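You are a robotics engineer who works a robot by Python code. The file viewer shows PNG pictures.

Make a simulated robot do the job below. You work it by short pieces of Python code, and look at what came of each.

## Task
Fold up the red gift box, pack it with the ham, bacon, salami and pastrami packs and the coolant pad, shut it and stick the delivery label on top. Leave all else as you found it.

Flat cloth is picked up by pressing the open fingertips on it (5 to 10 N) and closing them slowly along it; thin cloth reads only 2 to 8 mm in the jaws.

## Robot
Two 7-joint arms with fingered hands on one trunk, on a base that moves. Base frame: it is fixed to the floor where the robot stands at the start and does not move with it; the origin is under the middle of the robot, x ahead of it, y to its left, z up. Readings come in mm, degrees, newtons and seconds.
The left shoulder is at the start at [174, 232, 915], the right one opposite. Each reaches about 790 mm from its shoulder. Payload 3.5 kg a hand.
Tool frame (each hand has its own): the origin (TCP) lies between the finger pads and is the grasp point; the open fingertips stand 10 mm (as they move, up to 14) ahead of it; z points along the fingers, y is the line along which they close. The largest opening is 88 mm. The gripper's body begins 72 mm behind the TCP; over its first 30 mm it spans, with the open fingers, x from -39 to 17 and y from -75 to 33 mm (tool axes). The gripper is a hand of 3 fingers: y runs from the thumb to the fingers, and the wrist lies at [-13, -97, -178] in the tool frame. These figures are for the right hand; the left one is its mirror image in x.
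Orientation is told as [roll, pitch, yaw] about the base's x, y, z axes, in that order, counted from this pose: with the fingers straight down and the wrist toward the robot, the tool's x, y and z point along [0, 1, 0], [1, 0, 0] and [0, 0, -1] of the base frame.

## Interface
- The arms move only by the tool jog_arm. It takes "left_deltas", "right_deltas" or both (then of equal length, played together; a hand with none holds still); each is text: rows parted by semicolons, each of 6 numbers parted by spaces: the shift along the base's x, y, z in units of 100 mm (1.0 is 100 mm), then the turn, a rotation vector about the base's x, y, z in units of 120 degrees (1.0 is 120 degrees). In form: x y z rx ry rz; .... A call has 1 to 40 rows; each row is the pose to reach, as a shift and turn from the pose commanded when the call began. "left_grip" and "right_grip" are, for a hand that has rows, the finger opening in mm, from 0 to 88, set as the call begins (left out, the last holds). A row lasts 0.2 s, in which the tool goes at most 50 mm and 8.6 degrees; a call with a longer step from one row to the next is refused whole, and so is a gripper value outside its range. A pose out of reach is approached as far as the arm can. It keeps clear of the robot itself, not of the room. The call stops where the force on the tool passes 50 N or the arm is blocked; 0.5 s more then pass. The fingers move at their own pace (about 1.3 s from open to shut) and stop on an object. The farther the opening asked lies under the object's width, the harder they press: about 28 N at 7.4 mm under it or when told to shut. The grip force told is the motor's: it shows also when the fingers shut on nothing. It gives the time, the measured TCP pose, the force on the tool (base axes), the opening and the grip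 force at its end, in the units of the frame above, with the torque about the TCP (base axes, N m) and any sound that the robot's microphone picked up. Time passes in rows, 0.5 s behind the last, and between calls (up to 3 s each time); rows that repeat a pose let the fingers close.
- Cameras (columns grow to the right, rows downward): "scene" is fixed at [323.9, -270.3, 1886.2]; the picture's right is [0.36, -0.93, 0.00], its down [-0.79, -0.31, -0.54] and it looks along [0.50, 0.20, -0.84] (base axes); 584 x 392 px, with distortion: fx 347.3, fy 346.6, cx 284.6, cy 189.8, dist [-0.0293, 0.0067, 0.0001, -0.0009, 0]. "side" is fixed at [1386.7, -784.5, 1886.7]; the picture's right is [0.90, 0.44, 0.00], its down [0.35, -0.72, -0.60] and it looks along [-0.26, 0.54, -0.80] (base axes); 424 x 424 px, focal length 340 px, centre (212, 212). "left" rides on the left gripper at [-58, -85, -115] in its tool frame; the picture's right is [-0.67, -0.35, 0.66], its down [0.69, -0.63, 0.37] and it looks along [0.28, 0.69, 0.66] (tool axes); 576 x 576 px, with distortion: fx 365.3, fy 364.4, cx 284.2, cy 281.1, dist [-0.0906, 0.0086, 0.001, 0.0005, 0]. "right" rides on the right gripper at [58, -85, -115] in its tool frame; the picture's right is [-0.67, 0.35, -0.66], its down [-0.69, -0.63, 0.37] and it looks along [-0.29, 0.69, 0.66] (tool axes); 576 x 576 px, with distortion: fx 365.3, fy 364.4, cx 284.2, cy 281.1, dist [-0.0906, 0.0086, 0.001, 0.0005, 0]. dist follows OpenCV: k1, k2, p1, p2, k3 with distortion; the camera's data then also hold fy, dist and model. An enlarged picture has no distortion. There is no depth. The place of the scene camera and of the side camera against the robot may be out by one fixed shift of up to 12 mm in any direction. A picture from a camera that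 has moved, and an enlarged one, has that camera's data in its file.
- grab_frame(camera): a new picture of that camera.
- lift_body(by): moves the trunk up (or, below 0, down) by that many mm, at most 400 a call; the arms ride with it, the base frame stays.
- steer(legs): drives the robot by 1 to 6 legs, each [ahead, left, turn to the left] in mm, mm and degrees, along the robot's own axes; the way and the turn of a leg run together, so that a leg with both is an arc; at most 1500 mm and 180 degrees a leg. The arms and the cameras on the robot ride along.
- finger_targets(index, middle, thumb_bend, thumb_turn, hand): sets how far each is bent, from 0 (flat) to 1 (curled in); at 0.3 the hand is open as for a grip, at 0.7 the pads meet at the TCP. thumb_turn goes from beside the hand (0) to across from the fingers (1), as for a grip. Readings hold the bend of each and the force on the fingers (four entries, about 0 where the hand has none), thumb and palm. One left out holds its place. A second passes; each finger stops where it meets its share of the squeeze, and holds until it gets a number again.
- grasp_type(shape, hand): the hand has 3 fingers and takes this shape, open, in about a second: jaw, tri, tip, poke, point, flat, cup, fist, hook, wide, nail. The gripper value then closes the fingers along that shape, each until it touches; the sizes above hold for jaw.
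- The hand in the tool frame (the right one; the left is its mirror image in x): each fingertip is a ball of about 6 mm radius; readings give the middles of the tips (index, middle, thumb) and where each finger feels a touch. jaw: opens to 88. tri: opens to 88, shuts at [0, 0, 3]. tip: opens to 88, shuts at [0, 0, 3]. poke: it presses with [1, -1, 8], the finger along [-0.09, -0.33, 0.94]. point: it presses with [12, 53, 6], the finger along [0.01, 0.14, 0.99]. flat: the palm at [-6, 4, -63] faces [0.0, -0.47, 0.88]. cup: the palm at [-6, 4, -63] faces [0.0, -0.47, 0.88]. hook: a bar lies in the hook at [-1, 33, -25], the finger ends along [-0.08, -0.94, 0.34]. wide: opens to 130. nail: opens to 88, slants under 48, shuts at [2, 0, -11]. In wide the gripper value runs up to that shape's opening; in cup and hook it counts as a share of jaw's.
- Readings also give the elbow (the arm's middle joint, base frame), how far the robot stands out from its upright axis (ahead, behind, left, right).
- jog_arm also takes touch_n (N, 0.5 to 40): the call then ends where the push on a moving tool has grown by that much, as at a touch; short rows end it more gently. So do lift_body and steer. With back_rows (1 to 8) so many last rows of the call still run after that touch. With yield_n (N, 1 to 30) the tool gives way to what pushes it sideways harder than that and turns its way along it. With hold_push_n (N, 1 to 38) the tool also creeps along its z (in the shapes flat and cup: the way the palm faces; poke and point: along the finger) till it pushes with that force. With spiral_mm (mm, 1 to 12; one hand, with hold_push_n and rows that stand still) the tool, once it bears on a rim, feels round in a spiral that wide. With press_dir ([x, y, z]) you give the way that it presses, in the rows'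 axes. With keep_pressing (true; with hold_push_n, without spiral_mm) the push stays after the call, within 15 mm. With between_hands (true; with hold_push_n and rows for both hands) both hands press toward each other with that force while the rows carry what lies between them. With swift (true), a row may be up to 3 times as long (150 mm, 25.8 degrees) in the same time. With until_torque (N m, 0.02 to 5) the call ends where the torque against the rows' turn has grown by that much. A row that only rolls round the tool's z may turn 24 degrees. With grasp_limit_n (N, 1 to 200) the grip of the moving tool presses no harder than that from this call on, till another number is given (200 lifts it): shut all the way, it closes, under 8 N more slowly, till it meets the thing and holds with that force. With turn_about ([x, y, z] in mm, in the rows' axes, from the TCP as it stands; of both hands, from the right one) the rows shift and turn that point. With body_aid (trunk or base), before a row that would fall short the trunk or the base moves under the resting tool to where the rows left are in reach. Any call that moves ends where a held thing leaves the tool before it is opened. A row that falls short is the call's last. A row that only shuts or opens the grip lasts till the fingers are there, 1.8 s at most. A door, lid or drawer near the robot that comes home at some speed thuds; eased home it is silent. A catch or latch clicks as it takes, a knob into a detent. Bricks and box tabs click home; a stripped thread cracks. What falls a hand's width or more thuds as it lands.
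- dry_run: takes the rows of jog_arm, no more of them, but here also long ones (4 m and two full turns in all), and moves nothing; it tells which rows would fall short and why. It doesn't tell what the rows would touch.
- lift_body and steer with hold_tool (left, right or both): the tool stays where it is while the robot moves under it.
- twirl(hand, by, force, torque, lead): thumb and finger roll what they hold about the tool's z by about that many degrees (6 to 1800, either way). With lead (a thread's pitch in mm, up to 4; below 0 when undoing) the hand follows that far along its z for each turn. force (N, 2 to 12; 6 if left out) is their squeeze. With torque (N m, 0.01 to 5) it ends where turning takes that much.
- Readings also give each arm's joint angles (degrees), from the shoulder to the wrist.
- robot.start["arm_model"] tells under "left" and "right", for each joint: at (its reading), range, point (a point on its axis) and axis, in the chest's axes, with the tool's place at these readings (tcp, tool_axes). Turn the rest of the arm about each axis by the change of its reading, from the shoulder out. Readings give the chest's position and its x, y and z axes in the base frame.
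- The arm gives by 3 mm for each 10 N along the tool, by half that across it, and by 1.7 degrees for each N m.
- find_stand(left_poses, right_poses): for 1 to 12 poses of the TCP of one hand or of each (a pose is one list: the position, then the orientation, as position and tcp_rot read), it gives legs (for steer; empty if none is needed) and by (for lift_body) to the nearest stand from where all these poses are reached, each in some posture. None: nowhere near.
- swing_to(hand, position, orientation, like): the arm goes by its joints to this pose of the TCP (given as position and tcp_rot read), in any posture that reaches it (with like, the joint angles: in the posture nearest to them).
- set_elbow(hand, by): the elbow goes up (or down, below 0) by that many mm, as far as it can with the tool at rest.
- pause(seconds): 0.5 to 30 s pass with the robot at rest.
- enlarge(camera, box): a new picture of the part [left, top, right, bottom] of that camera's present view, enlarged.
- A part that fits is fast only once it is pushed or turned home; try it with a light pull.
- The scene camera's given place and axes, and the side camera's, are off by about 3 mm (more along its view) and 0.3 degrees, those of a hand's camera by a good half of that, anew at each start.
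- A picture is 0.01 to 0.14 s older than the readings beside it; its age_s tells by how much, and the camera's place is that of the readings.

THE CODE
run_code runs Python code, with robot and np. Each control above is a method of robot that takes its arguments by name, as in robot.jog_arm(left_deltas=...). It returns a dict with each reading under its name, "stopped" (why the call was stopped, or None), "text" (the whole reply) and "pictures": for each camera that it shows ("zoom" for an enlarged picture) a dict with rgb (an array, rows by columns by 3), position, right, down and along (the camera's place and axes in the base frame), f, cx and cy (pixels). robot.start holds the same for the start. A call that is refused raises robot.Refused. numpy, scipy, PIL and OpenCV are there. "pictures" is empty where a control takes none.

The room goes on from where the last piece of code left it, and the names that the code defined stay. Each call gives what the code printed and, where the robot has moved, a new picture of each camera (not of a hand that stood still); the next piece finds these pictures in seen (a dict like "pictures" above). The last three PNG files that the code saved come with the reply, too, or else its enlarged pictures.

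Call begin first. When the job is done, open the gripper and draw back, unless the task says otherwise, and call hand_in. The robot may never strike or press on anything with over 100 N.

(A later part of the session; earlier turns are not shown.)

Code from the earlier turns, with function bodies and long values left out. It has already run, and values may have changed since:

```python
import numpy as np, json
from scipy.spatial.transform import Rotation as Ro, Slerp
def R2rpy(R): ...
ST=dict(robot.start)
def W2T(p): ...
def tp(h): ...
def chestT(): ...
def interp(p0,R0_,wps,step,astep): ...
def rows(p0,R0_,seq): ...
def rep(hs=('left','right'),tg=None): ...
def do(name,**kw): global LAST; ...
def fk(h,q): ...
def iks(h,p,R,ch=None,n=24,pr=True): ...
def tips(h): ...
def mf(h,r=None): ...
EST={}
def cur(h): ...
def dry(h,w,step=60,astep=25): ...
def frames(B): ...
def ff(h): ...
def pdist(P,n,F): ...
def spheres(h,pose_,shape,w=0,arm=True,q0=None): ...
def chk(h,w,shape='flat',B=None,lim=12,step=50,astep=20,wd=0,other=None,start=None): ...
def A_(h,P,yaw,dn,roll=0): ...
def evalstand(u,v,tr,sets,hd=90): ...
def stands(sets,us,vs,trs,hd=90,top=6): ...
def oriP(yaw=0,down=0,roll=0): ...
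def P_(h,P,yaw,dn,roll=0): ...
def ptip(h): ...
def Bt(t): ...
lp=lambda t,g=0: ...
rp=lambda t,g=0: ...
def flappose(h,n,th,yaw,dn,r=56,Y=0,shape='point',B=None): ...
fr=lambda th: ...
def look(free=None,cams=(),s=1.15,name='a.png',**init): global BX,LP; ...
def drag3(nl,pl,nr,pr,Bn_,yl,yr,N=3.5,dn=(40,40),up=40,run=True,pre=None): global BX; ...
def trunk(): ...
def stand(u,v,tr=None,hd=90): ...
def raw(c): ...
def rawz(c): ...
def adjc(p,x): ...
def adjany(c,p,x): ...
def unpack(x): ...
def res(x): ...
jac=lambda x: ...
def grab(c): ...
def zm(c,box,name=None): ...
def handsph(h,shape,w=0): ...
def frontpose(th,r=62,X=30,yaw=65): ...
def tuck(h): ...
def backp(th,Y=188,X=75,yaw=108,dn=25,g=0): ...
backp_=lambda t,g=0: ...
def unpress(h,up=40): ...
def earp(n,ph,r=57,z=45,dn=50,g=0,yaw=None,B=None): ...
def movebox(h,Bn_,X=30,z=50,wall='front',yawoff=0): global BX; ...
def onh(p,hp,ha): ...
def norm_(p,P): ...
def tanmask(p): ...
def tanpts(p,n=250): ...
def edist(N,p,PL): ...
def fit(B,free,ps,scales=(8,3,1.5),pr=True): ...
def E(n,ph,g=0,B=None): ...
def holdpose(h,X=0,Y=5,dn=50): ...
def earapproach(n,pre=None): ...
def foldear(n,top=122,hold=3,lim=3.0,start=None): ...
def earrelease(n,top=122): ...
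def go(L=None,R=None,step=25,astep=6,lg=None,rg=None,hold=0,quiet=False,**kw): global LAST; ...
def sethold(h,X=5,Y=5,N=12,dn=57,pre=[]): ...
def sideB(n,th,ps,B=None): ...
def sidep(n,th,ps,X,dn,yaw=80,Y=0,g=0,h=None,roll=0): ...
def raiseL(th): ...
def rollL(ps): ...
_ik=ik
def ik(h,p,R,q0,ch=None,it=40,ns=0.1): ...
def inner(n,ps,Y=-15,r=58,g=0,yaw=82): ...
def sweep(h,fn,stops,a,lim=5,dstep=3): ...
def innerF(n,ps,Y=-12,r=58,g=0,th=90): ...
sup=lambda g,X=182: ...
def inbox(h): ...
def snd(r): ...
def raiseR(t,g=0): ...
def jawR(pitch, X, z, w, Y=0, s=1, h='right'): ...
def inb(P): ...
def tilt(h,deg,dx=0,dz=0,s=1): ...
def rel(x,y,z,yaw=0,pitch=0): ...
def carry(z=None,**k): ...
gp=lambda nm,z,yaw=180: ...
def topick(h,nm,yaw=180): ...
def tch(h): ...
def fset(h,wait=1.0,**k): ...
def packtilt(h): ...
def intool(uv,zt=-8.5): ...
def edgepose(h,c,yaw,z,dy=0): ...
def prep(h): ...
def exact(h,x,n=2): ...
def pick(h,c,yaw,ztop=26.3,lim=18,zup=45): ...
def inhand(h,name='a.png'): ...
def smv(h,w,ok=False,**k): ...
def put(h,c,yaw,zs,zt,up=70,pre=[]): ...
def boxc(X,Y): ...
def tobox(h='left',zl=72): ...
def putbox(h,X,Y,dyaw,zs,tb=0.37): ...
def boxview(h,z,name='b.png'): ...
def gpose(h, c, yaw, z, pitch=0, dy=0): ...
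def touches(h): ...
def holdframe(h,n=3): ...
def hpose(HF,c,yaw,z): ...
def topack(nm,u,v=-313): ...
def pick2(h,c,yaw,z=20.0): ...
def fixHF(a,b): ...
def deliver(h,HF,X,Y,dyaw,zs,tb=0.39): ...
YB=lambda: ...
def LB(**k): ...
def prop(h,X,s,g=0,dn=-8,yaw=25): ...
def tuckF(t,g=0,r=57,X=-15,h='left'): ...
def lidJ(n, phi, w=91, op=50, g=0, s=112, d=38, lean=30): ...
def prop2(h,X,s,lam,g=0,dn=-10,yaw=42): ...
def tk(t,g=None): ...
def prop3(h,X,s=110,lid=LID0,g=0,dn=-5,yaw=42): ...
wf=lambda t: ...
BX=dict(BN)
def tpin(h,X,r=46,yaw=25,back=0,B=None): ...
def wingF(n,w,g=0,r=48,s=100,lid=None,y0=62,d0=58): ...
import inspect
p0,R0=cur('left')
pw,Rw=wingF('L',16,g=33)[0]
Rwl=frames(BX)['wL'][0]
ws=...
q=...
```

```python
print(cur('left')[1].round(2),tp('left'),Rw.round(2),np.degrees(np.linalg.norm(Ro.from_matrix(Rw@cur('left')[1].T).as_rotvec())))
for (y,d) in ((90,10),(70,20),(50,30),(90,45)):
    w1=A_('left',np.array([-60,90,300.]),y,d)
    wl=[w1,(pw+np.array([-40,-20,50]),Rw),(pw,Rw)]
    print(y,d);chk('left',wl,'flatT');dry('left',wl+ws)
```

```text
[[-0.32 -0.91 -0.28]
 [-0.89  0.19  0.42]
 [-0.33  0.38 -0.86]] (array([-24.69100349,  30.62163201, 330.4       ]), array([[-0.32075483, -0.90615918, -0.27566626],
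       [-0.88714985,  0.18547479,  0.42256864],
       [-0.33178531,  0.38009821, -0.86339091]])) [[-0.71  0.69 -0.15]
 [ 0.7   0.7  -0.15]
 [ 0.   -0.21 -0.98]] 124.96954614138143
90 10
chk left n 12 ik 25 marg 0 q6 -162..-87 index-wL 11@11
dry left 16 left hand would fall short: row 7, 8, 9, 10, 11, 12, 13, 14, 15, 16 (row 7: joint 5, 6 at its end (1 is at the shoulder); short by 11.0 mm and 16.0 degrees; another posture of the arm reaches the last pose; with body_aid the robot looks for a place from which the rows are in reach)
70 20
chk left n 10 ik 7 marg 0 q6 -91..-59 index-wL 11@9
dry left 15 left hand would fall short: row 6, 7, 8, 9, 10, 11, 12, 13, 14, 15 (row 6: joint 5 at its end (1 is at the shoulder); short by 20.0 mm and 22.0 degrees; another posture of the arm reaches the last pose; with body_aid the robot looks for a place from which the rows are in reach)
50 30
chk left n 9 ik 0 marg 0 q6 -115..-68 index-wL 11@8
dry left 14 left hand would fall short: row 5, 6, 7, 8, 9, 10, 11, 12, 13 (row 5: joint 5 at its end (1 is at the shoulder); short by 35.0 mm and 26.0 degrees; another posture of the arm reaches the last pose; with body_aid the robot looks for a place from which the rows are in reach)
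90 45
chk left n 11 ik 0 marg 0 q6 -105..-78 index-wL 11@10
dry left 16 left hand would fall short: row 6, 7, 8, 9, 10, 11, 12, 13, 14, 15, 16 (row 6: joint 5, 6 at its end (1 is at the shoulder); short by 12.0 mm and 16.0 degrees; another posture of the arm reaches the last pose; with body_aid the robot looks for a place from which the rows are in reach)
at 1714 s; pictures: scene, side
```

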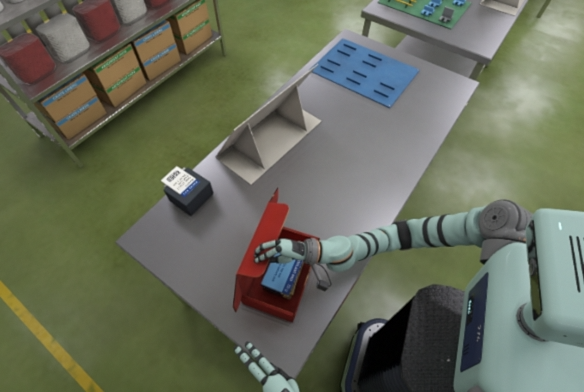

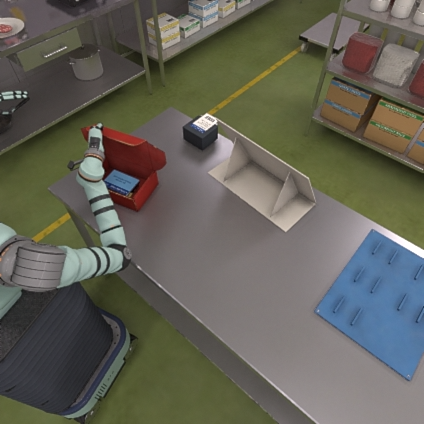

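```python
print(YB())
for y0,d0 in ((50,58),(40,58),(62,45),(50,45),(40,45),(30,58),(62,70),(40,70)):
    p_,R_=wingF('L',16,g=33,y0=y0,d0=d0)[0]
    wl=[(p_+np.array([-40,-20,60]),R_),(p_,R_)]
    ws=[wingF('L',t,y0=y0,d0=d0)[0] for t in (16,30,45,60,75,90)]
    print('==',y0,d0);chk('left',wl,'flatT');dry('left',wl+ws)
```

```text
16.100000000000023
== 50 58
chk left n 8 ik 0 marg 5 q6 -141..-94 index-wL 8@7
dry left 13 left hand would fall short: row 4, 5, 6, 7, 8, 9, 10, 11, 12, 13 (row 4: joint 5 at its end (1 is at the shoulder); short by 26.0 mm and 20.0 degrees; another posture of the arm reaches the last pose; with body_aid the robot looks for a place from which the rows are in reach)
== 40 58
chk left n 8 ik 0 marg 2 q6 -142..-96 index-wL 6@7; thumb-wL 9@7
dry left 13 left hand would fall short: row 4, 5, 6, 7, 8, 9, 10, 11, 12, 13 (row 4: joint 5 at its end (1 is at the shoulder); short by 20.0 mm and 14.0 degrees; another posture of the arm reaches the last pose; with body_aid the robot looks for a place from which the rows are in reach)
== 62 45
chk left n 9 ik 0 marg 1 q6 -143..-78 index-wL 10@8
dry left 13 left hand would fall short: row 4, 5, 6, 7, 8, 9, 10, 11, 12 (row 4: joint 5 at its end (1 is at the shoulder); short by 24.0 mm and 19.0 degrees; another posture of the arm reaches the last pose; with body_aid the robot looks for a place from which the rows are in reach)
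== 50 45
chk left n 8 ik 0 marg 4 q6 -142..-84 index-wL 6@7
dry left 13 left hand would fall short: row 4, 5, 6, 7, 8, 9, 10, 11, 12 (row 4: joint 5 at its end (1 is at the shoulder); short by 17.0 mm and 13.0 degrees; another posture of the arm reaches the last pose; with body_aid the robot looks for a place from which the rows are in reach)
== 40 45
chk left n 8 ik 0 marg 1 q6 -143..-84 index-wL 2@7; thumb-wL 12@7
dry left 13 left hand would fall short: row 4, 5, 6, 7, 8, 9, 10, 11, 12 (row 4: joint 5 at its end (1 is at the shoulder); short by 8.0 mm and 6.0 degrees; another posture of the arm reaches the last pose; with body_aid the robot looks for a place from which the rows are in reach)
== 30 58
chk left n 8 ik 0 marg 1 q6 -138..-90 index-wL 4@7; thumb-wL 8@7
dry left 13 left hand would fall short: row 4, 5, 6, 7, 8, 9, 10, 11, 12, 13 (row 4: joint 5 at its end (1 is at the shoulder); short by 11.0 mm and 9.0 degrees; another posture of the arm reaches the last pose; with body_aid the robot looks for a place from which the rows are in reach)
== 62 70
chk left n 9 ik 0 marg 3 q6 -142..-99 
dry left 14 left hand would fall short: row 4, 5, 6, 7, 8, 9, 10, 11, 12, 13 (row 4: joint 5 at its end (1 is at the shoulder); short by 17.0 mm and 14.0 degrees; another posture of the arm reaches the last pose; with body_aid the robot looks for a place from which the rows are in reach)
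== 40 70
chk left n 8 ik 0 marg 3 q6 -141..-104 thumb-wL 7@7; index-wL 8@7
dry left 13 left hand would fall short: row 4, 5, 6, 7, 8, 9, 10, 11, 12, 13 (row 4: joint 5 at its end (1 is at the shoulder); short by 27.0 mm and 21.0 degrees; another posture of the arm reaches the last pose; with body_aid the robot looks for a place from which the rows are in reach)
at 1714 s; pictures: scene, side
```

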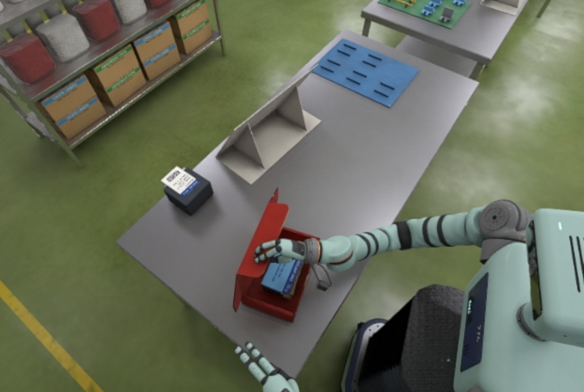

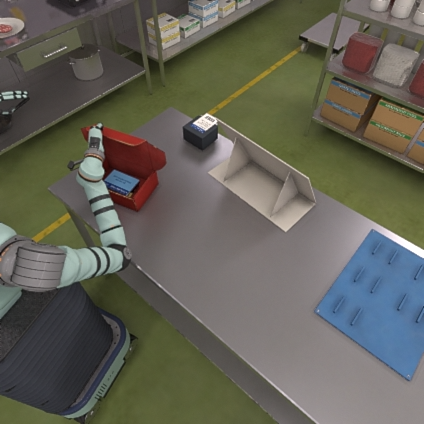

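```python
pw,Rw=wingF('L',16,g=33)[0];ws=[wingF('L',t)[0] for t in (16,30,45,60,75,90)]
for (y,d) in ((20,10),(0,20),(0,0),(0,45),(-20,10),(20,-15)):
    w1=A_('left',np.array([-70,110,330.]),y,d)
    wl=[w1,(pw+np.array([-40,-20,50]),Rw),(pw,Rw)]
    print(y,d);chk('left',wl,'flatT');dry('left',wl+ws)
```

```text
20 10
chk left n 9 ik 2 marg 0 q6 -124..-46 index-wL 11@8
dry left 15 left hand would fall short: row 5, 6, 7, 8, 9, 10, 11, 12, 13, 14 (row 5: joint 5 at its end (1 is at the shoulder); short by 4.0 mm and 3.0 degrees; another posture of the arm reaches the last pose; with body_aid the robot looks for a place from which the rows are in reach)
0 20
chk left n 9 ik 0 marg 1 q6 -144..-46 index-wL 11@8
dry left 14 left hand would fall short: row 4, 5, 6, 7, 8, 9, 10, 11, 12, 13 (row 4: joint 5 at its end (1 is at the shoulder); short by 31.0 mm and 13.0 degrees; another posture of the arm reaches the last pose; with body_aid the robot looks for a place from which the rows are in reach)
0 0
chk left n 10 ik 4 marg 0 q6 -133..-33 index-wL 11@9
dry left 14 left hand would fall short: row 5, 6, 7, 8, 9, 10, 11, 12, 13 (row 5: joint 5 at its end (1 is at the shoulder); short by 28.0 mm and 17.0 degrees; another posture of the arm reaches the last pose; with body_aid the robot looks for a place from which the rows are in reach)
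0 45
chk left n 11 ik 0 marg 0 q6 -140..-93 index-wL 11@10
dry left 15 left hand would fall short: row 3, 4, 5, 6, 7, 8, 9, 10, 11, 12, 13, 14, 15 (row 3: joint 5 at its end (1 is at the shoulder); short by 2.0 mm and 3.0 degrees; another posture of the arm reaches the last pose; with body_aid the robot looks for a place from which the rows are in reach)
-20 10
chk left n 10 ik 0 marg 0 q6 -144..48 index-wL 11@9
dry left 15 left hand would fall short: row 4, 5, 6, 7, 8, 9, 10, 11, 12, 13, 14 (row 4: joint 5 at its end (1 is at the shoulder); short by 6.0 mm and 7.0 degrees; another posture of the arm reaches the last pose; with body_aid the robot looks for a place from which the rows are in reach)
20 -15
chk left n 10 ik 0 marg 2 q6 -156..-47 index-wL 11@9
dry left 15 left hand would fall short: row 6, 7, 8, 9, 10, 11, 12, 13, 14 (row 6: joint 5 at its end (1 is at the shoulder); short by 10.0 mm and 11.0 degrees; another posture of the arm reaches the last pose; with body_aid the robot looks for a place from which the rows are in reach)
at 1714 s; pictures: scene, side
```

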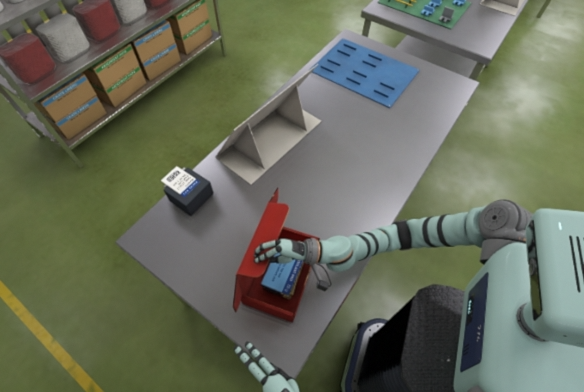

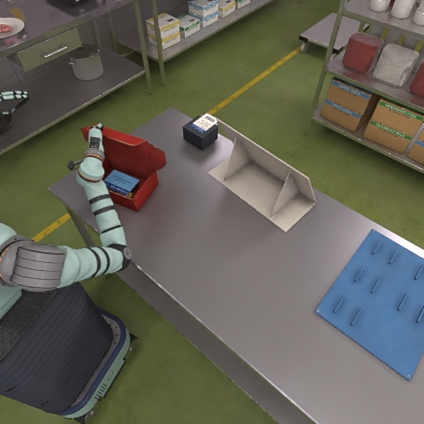

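```python
for w_ in ((pw,Rw),ws[2],ws[5]): print('--');iks('left',*w_)
w1=A_('left',np.array([-90,130,330.]),20,10)
chk('left',[w1],'flatT');dry('left',[w1])
```

```text
--
   left [77, 46, -42, 66, 115, -102, 3] marg 48 elbow [-102. -118.  306.] wrist [-54. 156. 378.]
   left [83, 51, -57, 66, -112, 91, 125] marg 47 elbow [-110. -123.  338.] wrist [-54. 156. 378.]
   left [113, 52, -117, 66, -54, 61, 121] marg 30 elbow [ -81. -120.  451.] wrist [-54. 156. 378.]
--
   left [65, 55, -39, 92, 110, -88, 12] marg 52 elbow [-144. -172.  278.] wrist [-36.  84. 352.]
   left [67, 57, -43, 92, -118, 85, 142] marg 30 elbow [-147. -173.  289.] wrist [-36.  84. 352.]
   left [109, 66, -108, 92, 136, -44, -14] marg 27 elbow [-132. -170.  445.] wrist [-36.  84. 352.]
--
   left [43, 23, -2, 104, 90, -112, 17] marg 40 elbow [ -41. -180.  125.] wrist [-14.  40. 308.]
   left [53, 55, -35, 104, 95, -71, 15] marg 39 elbow [-150. -202.  236.] wrist [-14.  40. 308.]
   left [113, 66, -121, 105, 128, -12, -17] marg 26 elbow [-130. -175.  459.] wrist [-14.  40. 308.]
   left [51, 51, -30, 104, -128, 76, 153] marg 19 elbow [-141. -201.  218.] wrist [-14.  40. 308.]
   left [127, 57, -142, 105, -129, -11, -112] marg 5 elbow [ -84. -156.  505.] wrist [-14.  40. 308.]
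   left [87, 70, -84, 106, -95, 34, 171] marg 1 elbow [-165. -194.  377.] wrist [-14.  40. 308.]
chk left n 3 ik 0 marg 0 q6 -142..-79 
dry left 3 every row is in reach
at 1714 s; pictures: scene, side
```

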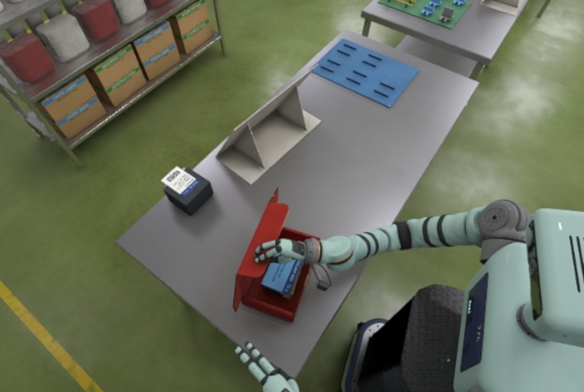

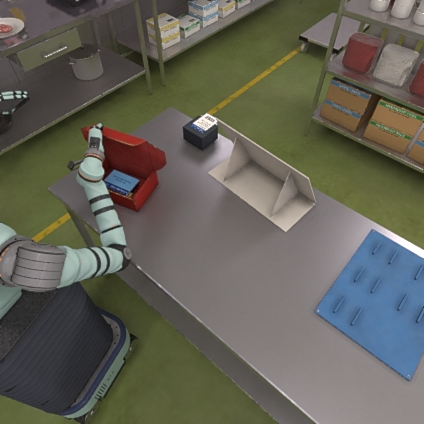

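```python
r=smv('left',[w1],hold=1)
r=do('set_elbow',hand='left',by=-150);rep()
wl=[(pw+np.array([-40,-20,50]),Rw),(pw,Rw)]
chk('left',wl,'flatT');dry('left',wl+ws)
```

```text
L [-56.5  70.5 271.9] err 1.8/0.4 F [ 0.1  0.  -0.6] w 40.2 g 0.1 ff [0.0, 0.0, 0.0, 0.1, 0.0, 0.0] el [-197. -260.  335.] q [59, 77, -26, 99, 135, -90, -16]
   ! set_elbow None ['left hand out of reach, approached as far as the arm can: row 1']
L [-56.3  70.6 271.9]  F [-0.2  1.   0.4] w 40.5 g 0.0 ff [0.0, 0.1, 0.0, 0.1, 0.0, 0.0] el [-108. -163.  206.] q [55, 38, 15, 99, 143, -158, 27]
R [173.1 224.2 253.3]  F [0.5 0.1 0.7] w 0.0 g 9.8 ff [6.2, 4.6, 0.0, 0.0, 10.1, 0.0] el [535. -46.  98.] q [41, 12, -29, 105, -18, -39, 70]
   ! None ['left hand out of reach, approached as far as the arm can: row 1']
chk left n 6 ik 0 marg 20 q6 -143..-126 index-wL 11@5
dry left 12 left hand would fall short: row 2, 3, 4, 5, 6, 7, 8, 9, 10, 11 (row 2: joint 5 at its end (1 is at the shoulder); short by 3.0 mm and 2.0 degrees; another posture of the arm reaches the last pose; with body_aid the robot looks for a place from which the rows are in reach)
at 1718 s; pictures: scene, left, side
```

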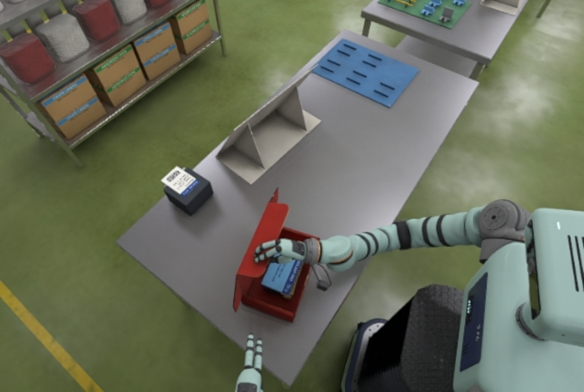

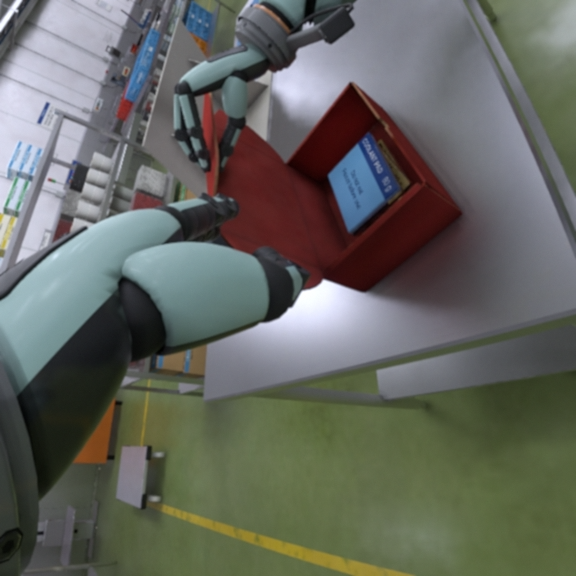

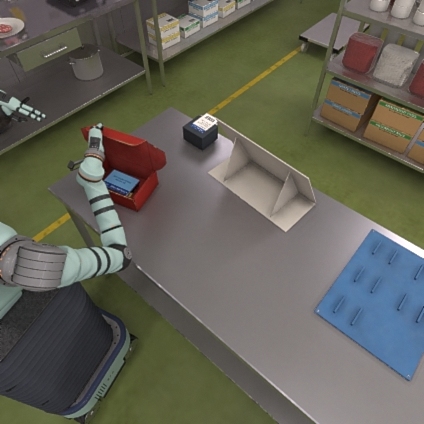

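```python
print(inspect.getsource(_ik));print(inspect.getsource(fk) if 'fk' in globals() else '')
print([k for k in ST if 'chest' in k],[ST[k] for k in ST if 'chest' in k])
q,e,pts=ik('left',*tp('left'),ST['left_joint angles'],it=25,ns=0.0);print(q.round(),e,pts[3].round(),W2T(ST['left_elbow']).round())
q,e,pts=ik('right',*tp('right'),ST['right_joint angles'],it=25,ns=0.0);print(q.round(),e,pts[3].round(),W2T(ST['right_elbow']).round())
```

```text
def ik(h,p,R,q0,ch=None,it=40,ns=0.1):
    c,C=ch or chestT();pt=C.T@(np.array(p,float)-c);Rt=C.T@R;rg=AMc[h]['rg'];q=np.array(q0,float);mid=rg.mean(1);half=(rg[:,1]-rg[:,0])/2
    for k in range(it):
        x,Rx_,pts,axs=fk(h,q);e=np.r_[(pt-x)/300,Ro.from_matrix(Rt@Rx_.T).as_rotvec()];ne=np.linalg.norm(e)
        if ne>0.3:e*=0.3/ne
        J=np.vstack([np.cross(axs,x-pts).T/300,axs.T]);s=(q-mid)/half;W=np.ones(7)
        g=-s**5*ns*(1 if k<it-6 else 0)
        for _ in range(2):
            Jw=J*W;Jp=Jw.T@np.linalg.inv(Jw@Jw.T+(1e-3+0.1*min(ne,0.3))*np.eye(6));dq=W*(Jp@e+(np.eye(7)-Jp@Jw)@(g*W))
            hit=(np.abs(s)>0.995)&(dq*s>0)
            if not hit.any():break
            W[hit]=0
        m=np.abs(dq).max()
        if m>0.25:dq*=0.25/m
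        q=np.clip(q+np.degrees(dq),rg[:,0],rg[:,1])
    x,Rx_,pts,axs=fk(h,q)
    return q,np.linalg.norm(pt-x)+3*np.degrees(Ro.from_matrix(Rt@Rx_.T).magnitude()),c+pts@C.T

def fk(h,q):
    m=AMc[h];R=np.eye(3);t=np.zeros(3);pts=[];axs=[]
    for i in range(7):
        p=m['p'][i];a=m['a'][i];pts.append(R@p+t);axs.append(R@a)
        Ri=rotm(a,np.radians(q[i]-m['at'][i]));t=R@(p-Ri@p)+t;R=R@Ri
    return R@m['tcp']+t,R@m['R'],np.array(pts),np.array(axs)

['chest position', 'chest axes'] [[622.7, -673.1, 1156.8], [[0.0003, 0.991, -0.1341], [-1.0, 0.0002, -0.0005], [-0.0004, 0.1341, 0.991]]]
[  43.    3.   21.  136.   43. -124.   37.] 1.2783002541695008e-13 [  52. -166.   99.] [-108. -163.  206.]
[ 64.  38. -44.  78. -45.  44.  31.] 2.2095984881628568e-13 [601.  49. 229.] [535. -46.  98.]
at 1718 s; pictures: none, as the robot has not moved
```

```python
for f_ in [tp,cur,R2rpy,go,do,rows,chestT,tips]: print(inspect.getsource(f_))
import types
used=set()
def names(c):
    s=set(c.co_names)
    for k in c.co_consts:
        if isinstance(k,types.CodeType): s|=names(k)
    return s
for k_,v_ in list(globals().items()):
    if isinstance(v_,types.FunctionType) and v_.__globals__ is globals(): used|=names(v_.__code__)
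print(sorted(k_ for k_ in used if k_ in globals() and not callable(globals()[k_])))
```

```text
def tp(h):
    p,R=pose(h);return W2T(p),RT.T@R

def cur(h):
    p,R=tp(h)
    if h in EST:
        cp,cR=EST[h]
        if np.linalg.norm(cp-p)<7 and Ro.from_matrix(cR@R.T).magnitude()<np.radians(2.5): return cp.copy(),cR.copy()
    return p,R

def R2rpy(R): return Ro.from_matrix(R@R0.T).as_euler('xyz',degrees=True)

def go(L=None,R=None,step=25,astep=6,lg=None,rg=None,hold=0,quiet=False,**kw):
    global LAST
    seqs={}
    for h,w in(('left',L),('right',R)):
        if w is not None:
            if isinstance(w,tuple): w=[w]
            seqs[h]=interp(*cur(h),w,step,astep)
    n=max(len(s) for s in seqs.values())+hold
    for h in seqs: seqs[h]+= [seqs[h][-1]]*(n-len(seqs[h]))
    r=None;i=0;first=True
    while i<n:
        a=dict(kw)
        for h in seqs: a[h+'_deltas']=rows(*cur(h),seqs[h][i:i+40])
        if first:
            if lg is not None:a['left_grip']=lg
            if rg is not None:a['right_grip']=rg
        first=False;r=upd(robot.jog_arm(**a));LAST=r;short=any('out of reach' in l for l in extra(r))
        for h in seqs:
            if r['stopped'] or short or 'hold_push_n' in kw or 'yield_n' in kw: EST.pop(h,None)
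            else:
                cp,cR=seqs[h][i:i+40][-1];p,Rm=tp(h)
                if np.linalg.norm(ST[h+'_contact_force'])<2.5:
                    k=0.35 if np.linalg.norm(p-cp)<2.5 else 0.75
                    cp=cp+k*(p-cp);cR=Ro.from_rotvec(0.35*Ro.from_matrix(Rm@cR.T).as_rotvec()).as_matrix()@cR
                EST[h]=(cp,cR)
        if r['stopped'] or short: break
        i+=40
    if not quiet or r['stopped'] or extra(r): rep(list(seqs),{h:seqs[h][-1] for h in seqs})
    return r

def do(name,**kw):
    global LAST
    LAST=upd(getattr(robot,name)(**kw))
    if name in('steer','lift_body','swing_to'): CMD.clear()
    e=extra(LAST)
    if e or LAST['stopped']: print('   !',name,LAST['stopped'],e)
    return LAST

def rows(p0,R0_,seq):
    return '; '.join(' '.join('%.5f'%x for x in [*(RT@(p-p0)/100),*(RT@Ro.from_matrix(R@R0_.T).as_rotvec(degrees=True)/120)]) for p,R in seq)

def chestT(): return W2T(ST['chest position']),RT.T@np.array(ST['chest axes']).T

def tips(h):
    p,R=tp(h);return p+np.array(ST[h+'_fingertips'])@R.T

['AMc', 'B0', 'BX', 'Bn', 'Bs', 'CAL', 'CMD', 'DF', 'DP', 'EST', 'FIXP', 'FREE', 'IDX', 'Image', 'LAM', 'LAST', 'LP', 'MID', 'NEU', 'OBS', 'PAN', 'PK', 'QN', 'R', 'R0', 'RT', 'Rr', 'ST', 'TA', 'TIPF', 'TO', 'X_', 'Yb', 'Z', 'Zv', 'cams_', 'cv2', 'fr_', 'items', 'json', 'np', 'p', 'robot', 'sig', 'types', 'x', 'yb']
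at 1718 s; pictures: none, as the robot has not moved
```

```python
R0=np.array([[0,1,0],[1,0,0],[0,0,-1.]]);EST.pop('left',None)
for h_ in ('left','right'):
    q_,e_,pts_=ik(h_,*tp(h_),ST[h_+'_joint angles'],it=25,ns=0.0);print(q_.round(),ST[h_+'_joint angles'],pts_[3].round(),W2T(ST[h_+'_elbow']).round())
print(cur('right'),tpin('right',-62))
pw,Rw=wingF('L',16,g=33)[0];ws=[wingF('L',t)[0] for t in (16,30,45,60,75,90)]
wl=[(pw+np.array([-40,-20,50]),Rw),(pw,Rw)]
chk('left',wl,'flatT');dry('left',wl+ws)
```

```text
[  55.   37.   15.   97.  142. -159.   26.] [54.6, 38.3, 14.8, 98.8, 143.0, -158.4, 26.7] [-105. -161.  208.] [-108. -163.  206.]
[ 42.  12. -29. 104. -19. -38.  70.] [41.3, 12.3, -29.3, 105.1, -18.4, -39.1, 69.7] [532. -45.  99.] [535. -46.  98.]
(array([172.6208547 , 222.29013502, 253.17556334]), array([[-0.76398275, -0.11847829, -0.63426591],
       [-0.61950139,  0.40953868,  0.66969851],
       [ 0.18041169,  0.90456673, -0.38627796]])) (array([173.39457513, 219.75569326, 251.43442751]), array([[-0.76304059, -0.10924586, -0.63705133],
       [-0.62454073,  0.37849117,  0.68314955],
       [ 0.16648705,  0.91913534, -0.35703262]]))
chk left n 5 ik 0 marg 17 q6 -146..-121 index-wL 11@4
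dry left 10 every row is in reach
at 1718 s; pictures: scene, side
```

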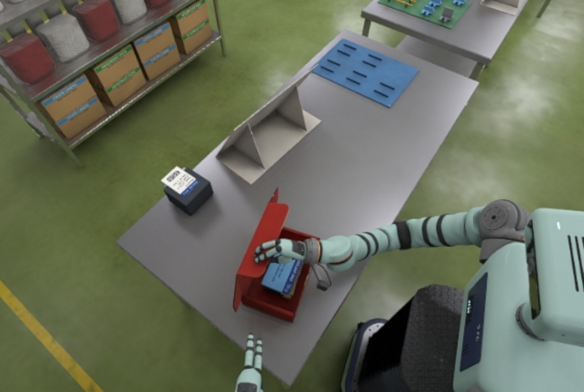

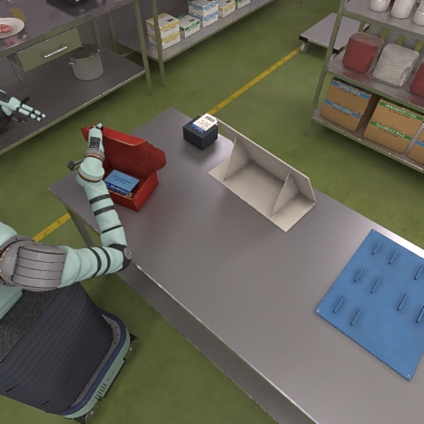

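```python
do('set_elbow',hand='left',by=90);rep(['left'])
assert dry('left',wl+ws)
r=smv('left',wl[:1],hold=0)
r=smv('left',wl[1:],step=15,hold=2)
print(inb(tips('left')).round())
look(None,cams=['left','right'])
```

```text
L [-55.9  69.9 270.9]  F [-0.4 -0.2 -0.8] w 40.3 g 0.1 ff [0.1, 0.1, 0.1, 0.0, 0.0, 0.0] el [-185. -243.  294.] q [54, 68, -13, 99, 132, -104, -8]
dry left 10 every row is in reach
L [-43.4 169.1 234.2] err 1.7/0.3 F [-0.5 -0.2 -0.2] w 40.2 g 0.1 ff [0.0, 0.0, 0.0, 0.0, 0.0, 0.1] el [-119. -136.  326.] q [78, 52, -37, 68, 122, -112, 8]
L [ -4.4 189.5 184.5] err 1.8/0.3 F [ 1.2  0.3 -0.7] w 40.2 g 0.0 ff [0.0, 0.0, 0.0, 0.0, 0.0, 0.0] el [-100. -116.  297.] q [75, 45, -38, 67, 114, -105, 6]
[[-163.   87.  188.]
 [-167.  106.  181.]
 [-207.   56.  202.]]
at 1722 s; pictures: scene, left, side, a.png, b.png
```

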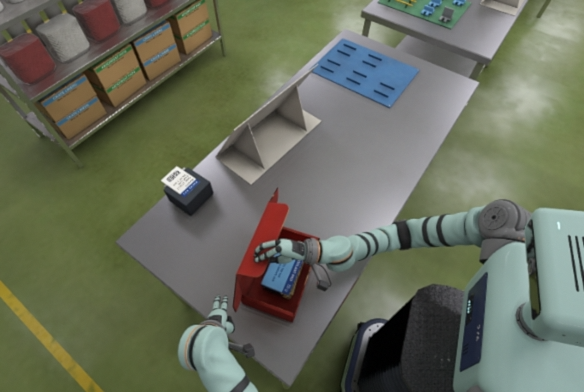

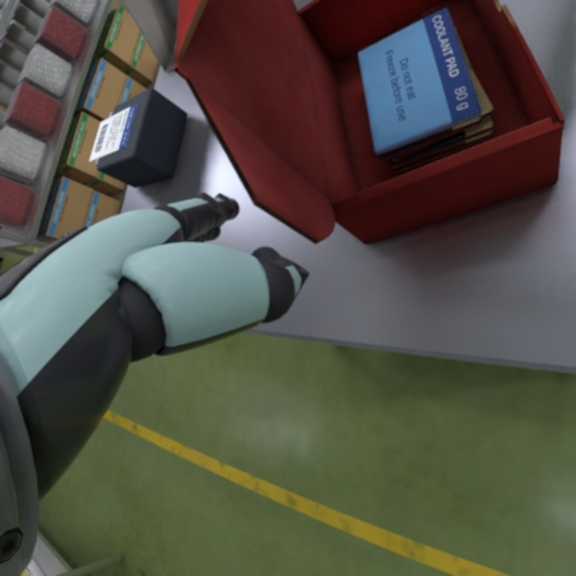

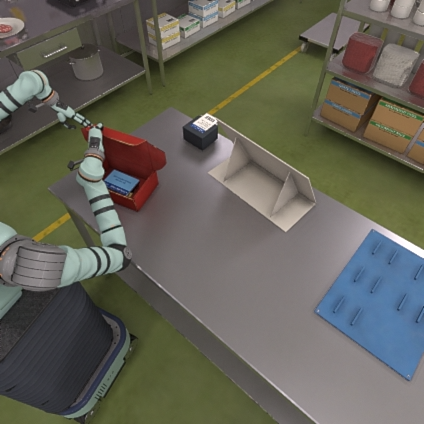

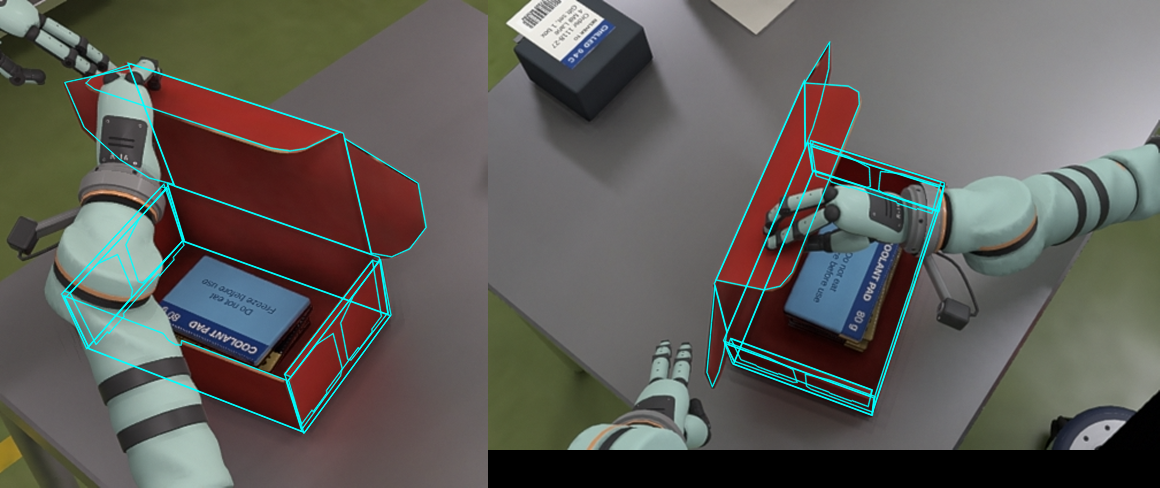

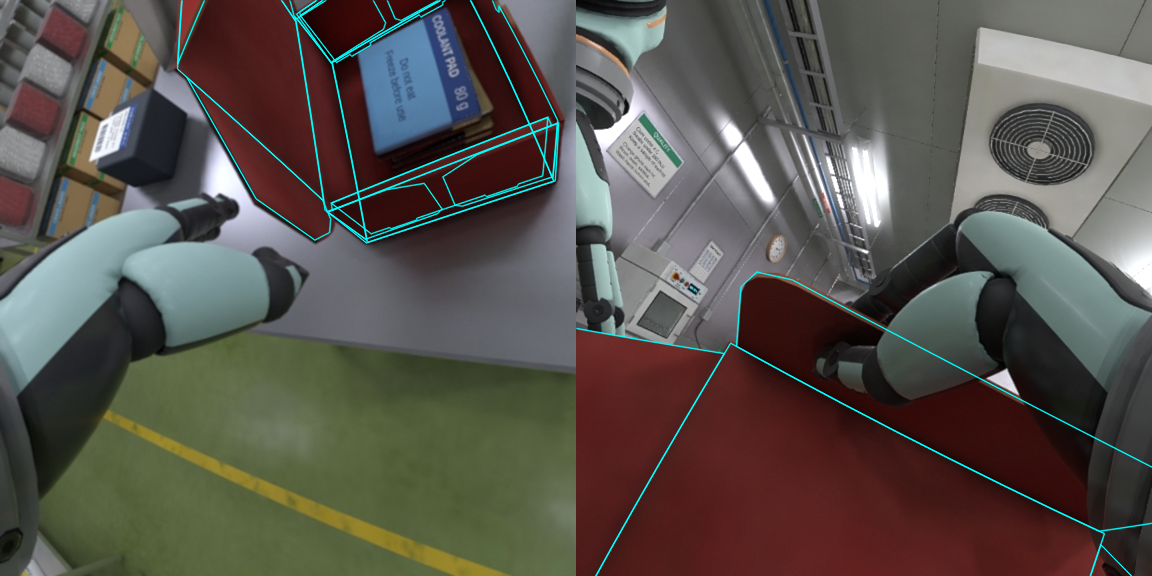

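```python
def wimp(n,pose_,shape='flatT',wd=0):
    h='right' if n=='R' else 'left';D,_,_=spheres(h,pose_,shape,wd,arm=False);S=np.vstack(list(D.values()))
    for a in np.arange(130,-10,-1.):
        if (pdist(S[:,:3],'w'+n,frames(LB(**{'w'+n:a})))-S[:,3]).min()<0: return a+1
    return None
for t_ in (0,16,30,45,60,75,80,85,90): print(t_,wimp('L',wingF('L',t_)[0]))
r=smv('left',[wingF('L',16,g=15)[0]],step=6,hold=1)
sweep('left',lambda t:wingF('L',t,g=np.interp(t,[16,40],[15,0])),[35,55],16)
look('u v yaw lid tuck wL',cams=['left','right'],wL=65)
```

```text
0 25.0
16 38.0
30 49.0
45 60.0
60 72.0
75 82.0
80 86.0
85 90.0
90 93.0
L [  4.2 171.9 183. ] err 1.2/0.3 F [-0.5  0.3  0.9] w 43.5 g 0.6 ff [0.8, 0.0, 0.0, 0.0, 0.0, 0.0] el [-108. -130.  297.] q [73, 48, -38, 75, 114, -104, 10]
35 [2.3, 0.0, 0.0, 0.1, 0.0, 0.0] [-2.31  0.96  0.9 ] [-133. -161.  271.]
55 [1.3, 0.0, 0.1, 0.0, 0.1, 0.0] [-1.07 -0.27  0.  ] [-142. -179.  252.]
fit {'u': 242.3, 'v': 204.3, 'yaw': 376.2, 'lid': 4.9, 'tuck': 65.8, 'wL': 80.4} med 2.48
at 1729 s; pictures: scene, left, side, a.png, b.png
```

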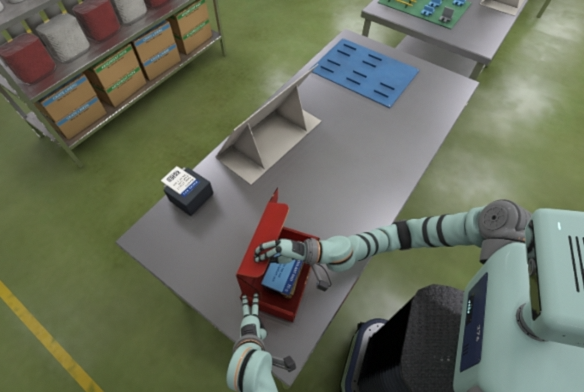

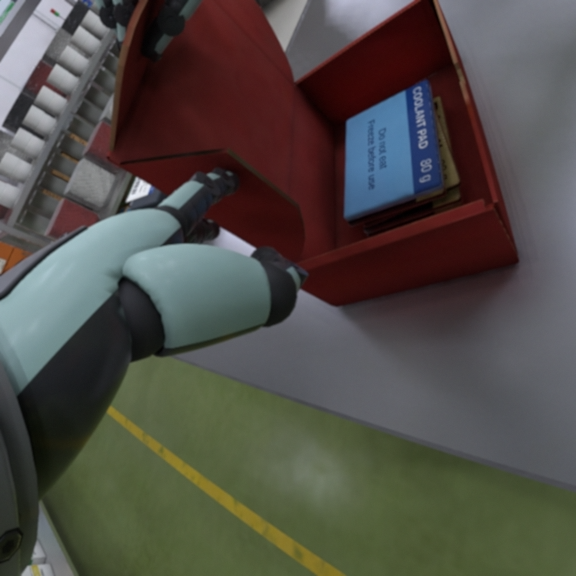

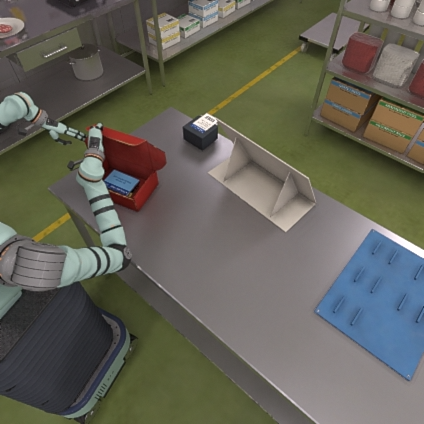

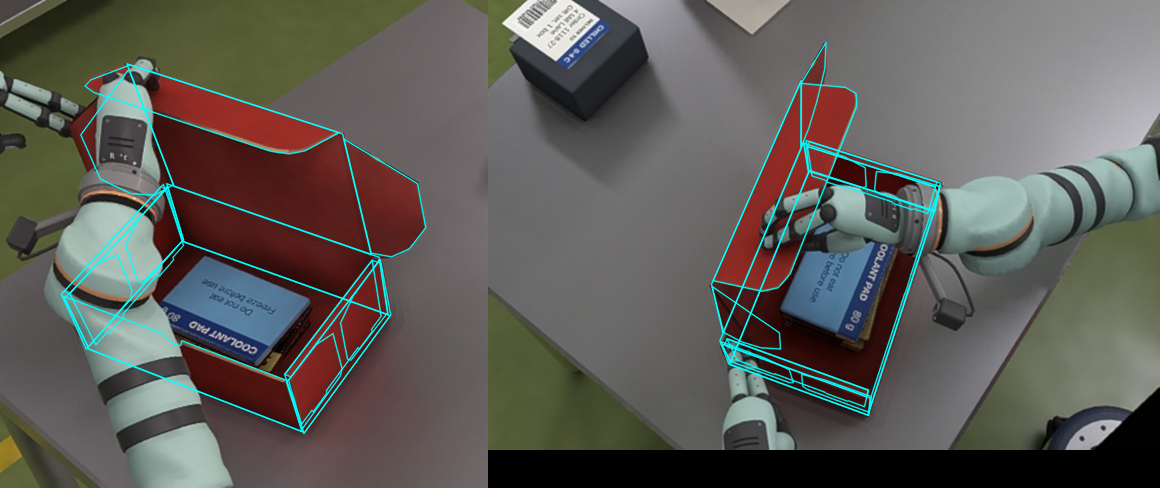

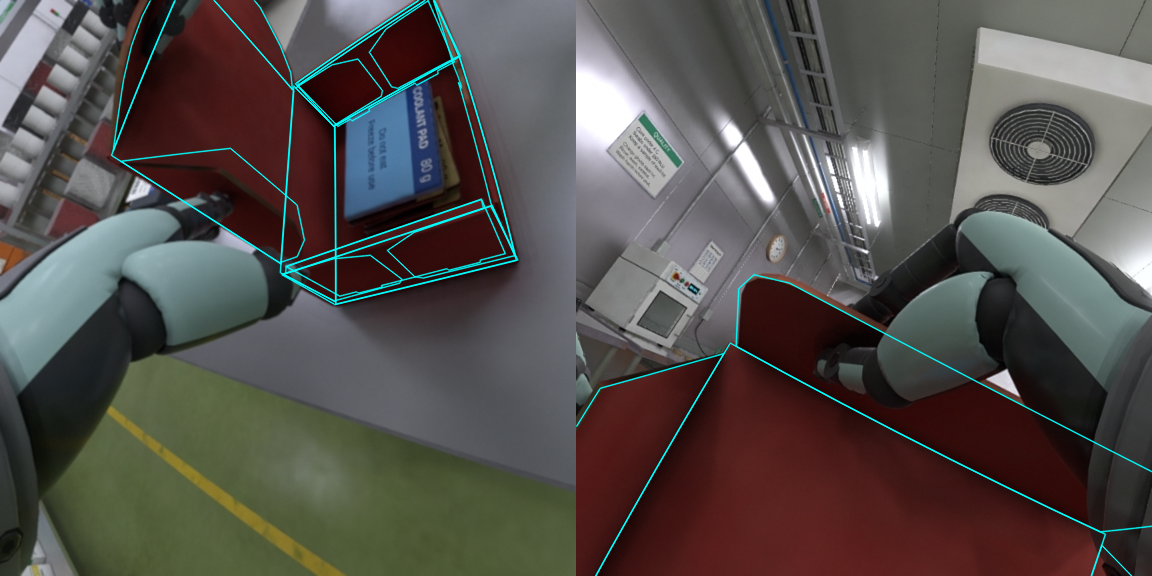

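```python
do('pause',seconds=0.5);rep(['left']);print(ST['left_bend'],ST['left_fingertips'],tch('left'));print(inb(tips('left')).round())
look('u v yaw lid tuck wL',cams=['left','right'],wL=78)
```

```text
L [ 39.1 134.3 162.9]  F [-0.3  0.1 -0.1] w 36.7 g 0.2 ff [0.3, 0.1, 0.0, 0.0, 0.1, 0.0] el [-142. -179.  252.] q [59, 53, -32, 97, 106, -89, 15]
[0.08, 0.0, 1.0, 0.61] [[0.9, 74.2, -15.3], [9.8, 89.4, -16.4], [-15.3, 26.4, -23.3]] ['left_touch: [[-4.4, 76.5, -16.2], -, -]']
[[-152.   30.  177.]
 [-144.   46.  178.]
 [-184.   -9.  186.]]
fit {'u': 242.3, 'v': 204.5, 'yaw': 376.1, 'lid': 5.0, 'tuck': 66.0, 'wL': 74.7} med 2.49
at 1730 s; pictures: scene, left, side, a.png, b.png
```

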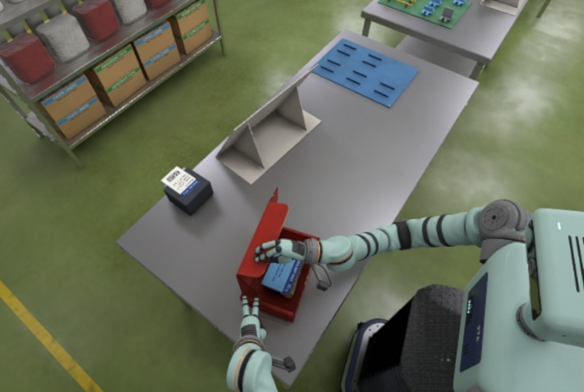

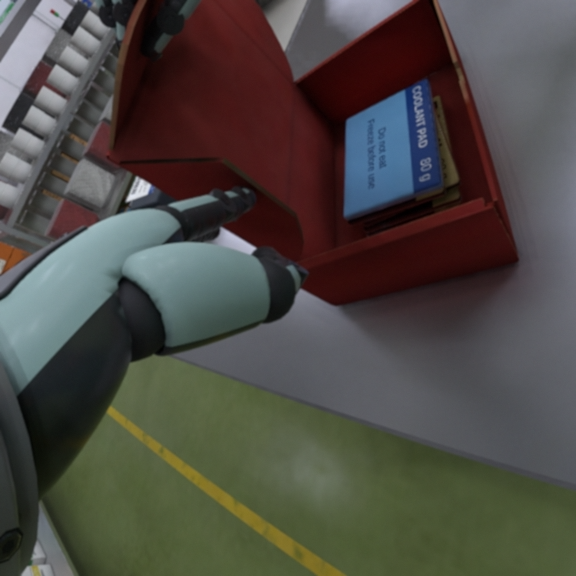

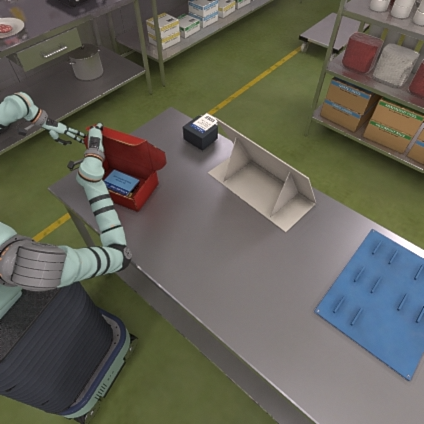

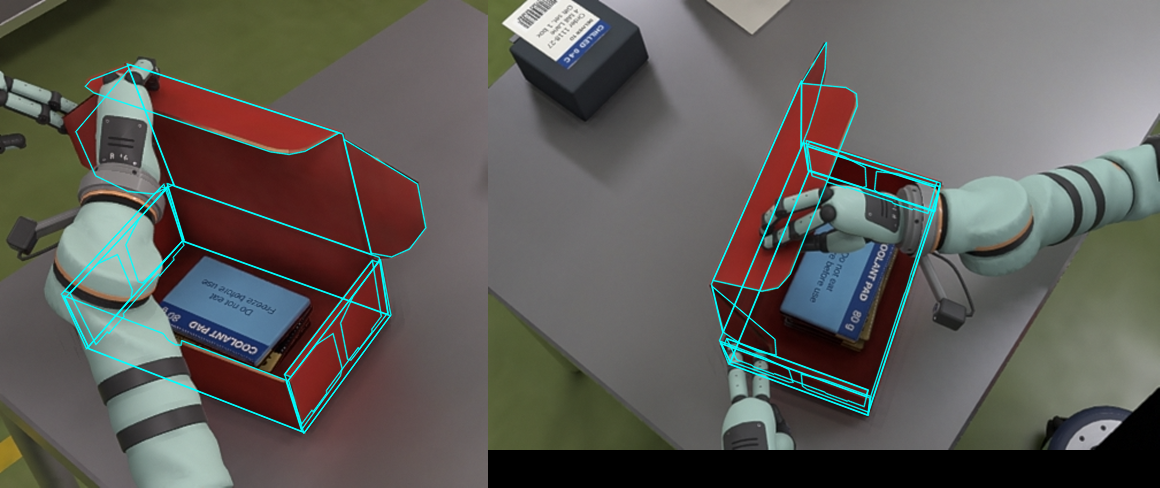

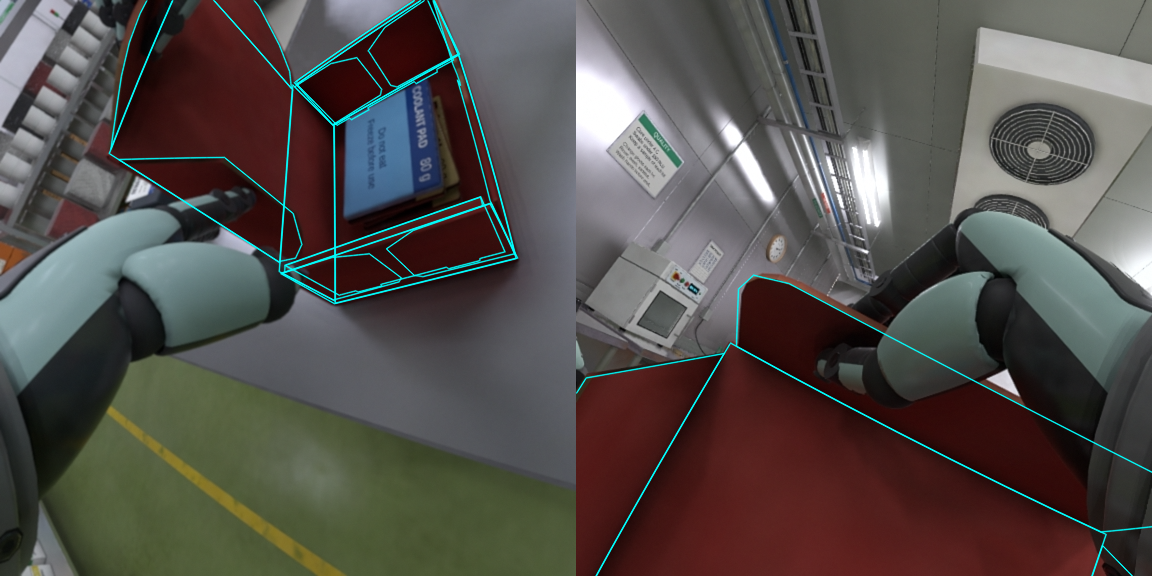

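```python
for i_ in range(6):
    do('pause',seconds=0.5);print(ST['left_bend'],ST['left_fingertips'][:2],ff('left'),mf('left'))
look('lid tuck wL',cams=['left','right'],wL=72)
```

```text
[0.0, 0.0, 1.0, 0.61] [[-0.9, 85.2, -25.7], [9.8, 89.4, -16.4]] [1.5, 0.0, 0.0, 0.0, 0.0, 0.0] [-1.28 -0.13 -0.47]
[0.0, 0.0, 1.0, 0.61] [[-20.0, 85.9, -30.7], [8.7, 88.8, -16.4]] [1.3, 0.0, 0.0, 0.0, 0.0, 0.0] [-1.67  0.99 -0.41]
[0.11, 0.0, 1.0, 0.61] [[-0.4, 70.9, -11.8], [8.7, 88.8, -16.4]] [0.1, 0.0, 0.0, 0.0, 0.0, 0.0] [-0.62 -0.55  0.61]
[0.0, 0.0, 1.0, 0.6] [[-15.9, 84.0, -24.8], [8.7, 88.8, -16.4]] [1.5, 0.0, 0.0, 0.0, 0.0, 0.0] [-1.24  0.4  -0.29]
[0.0, 0.0, 1.0, 0.61] [[-0.9, 84.8, -26.4], [10.6, 89.0, -16.1]] [0.1, 0.1, 0.0, 0.0, 0.0, 0.1] [-1.08 -0.25 -0.09]
[0.05, 0.0, 1.0, 0.62] [[-17.7, 75.9, -15.6], [9.1, 89.0, -16.5]] [1.1, 0.0, 0.0, 0.0, 0.0, 0.0] [-1.22  0.47  0.11]
fit {'lid': 5.0, 'tuck': 65.9, 'wL': 71.7} med 2.43
at 1734 s; pictures: scene, left, side, a.png, b.png
```

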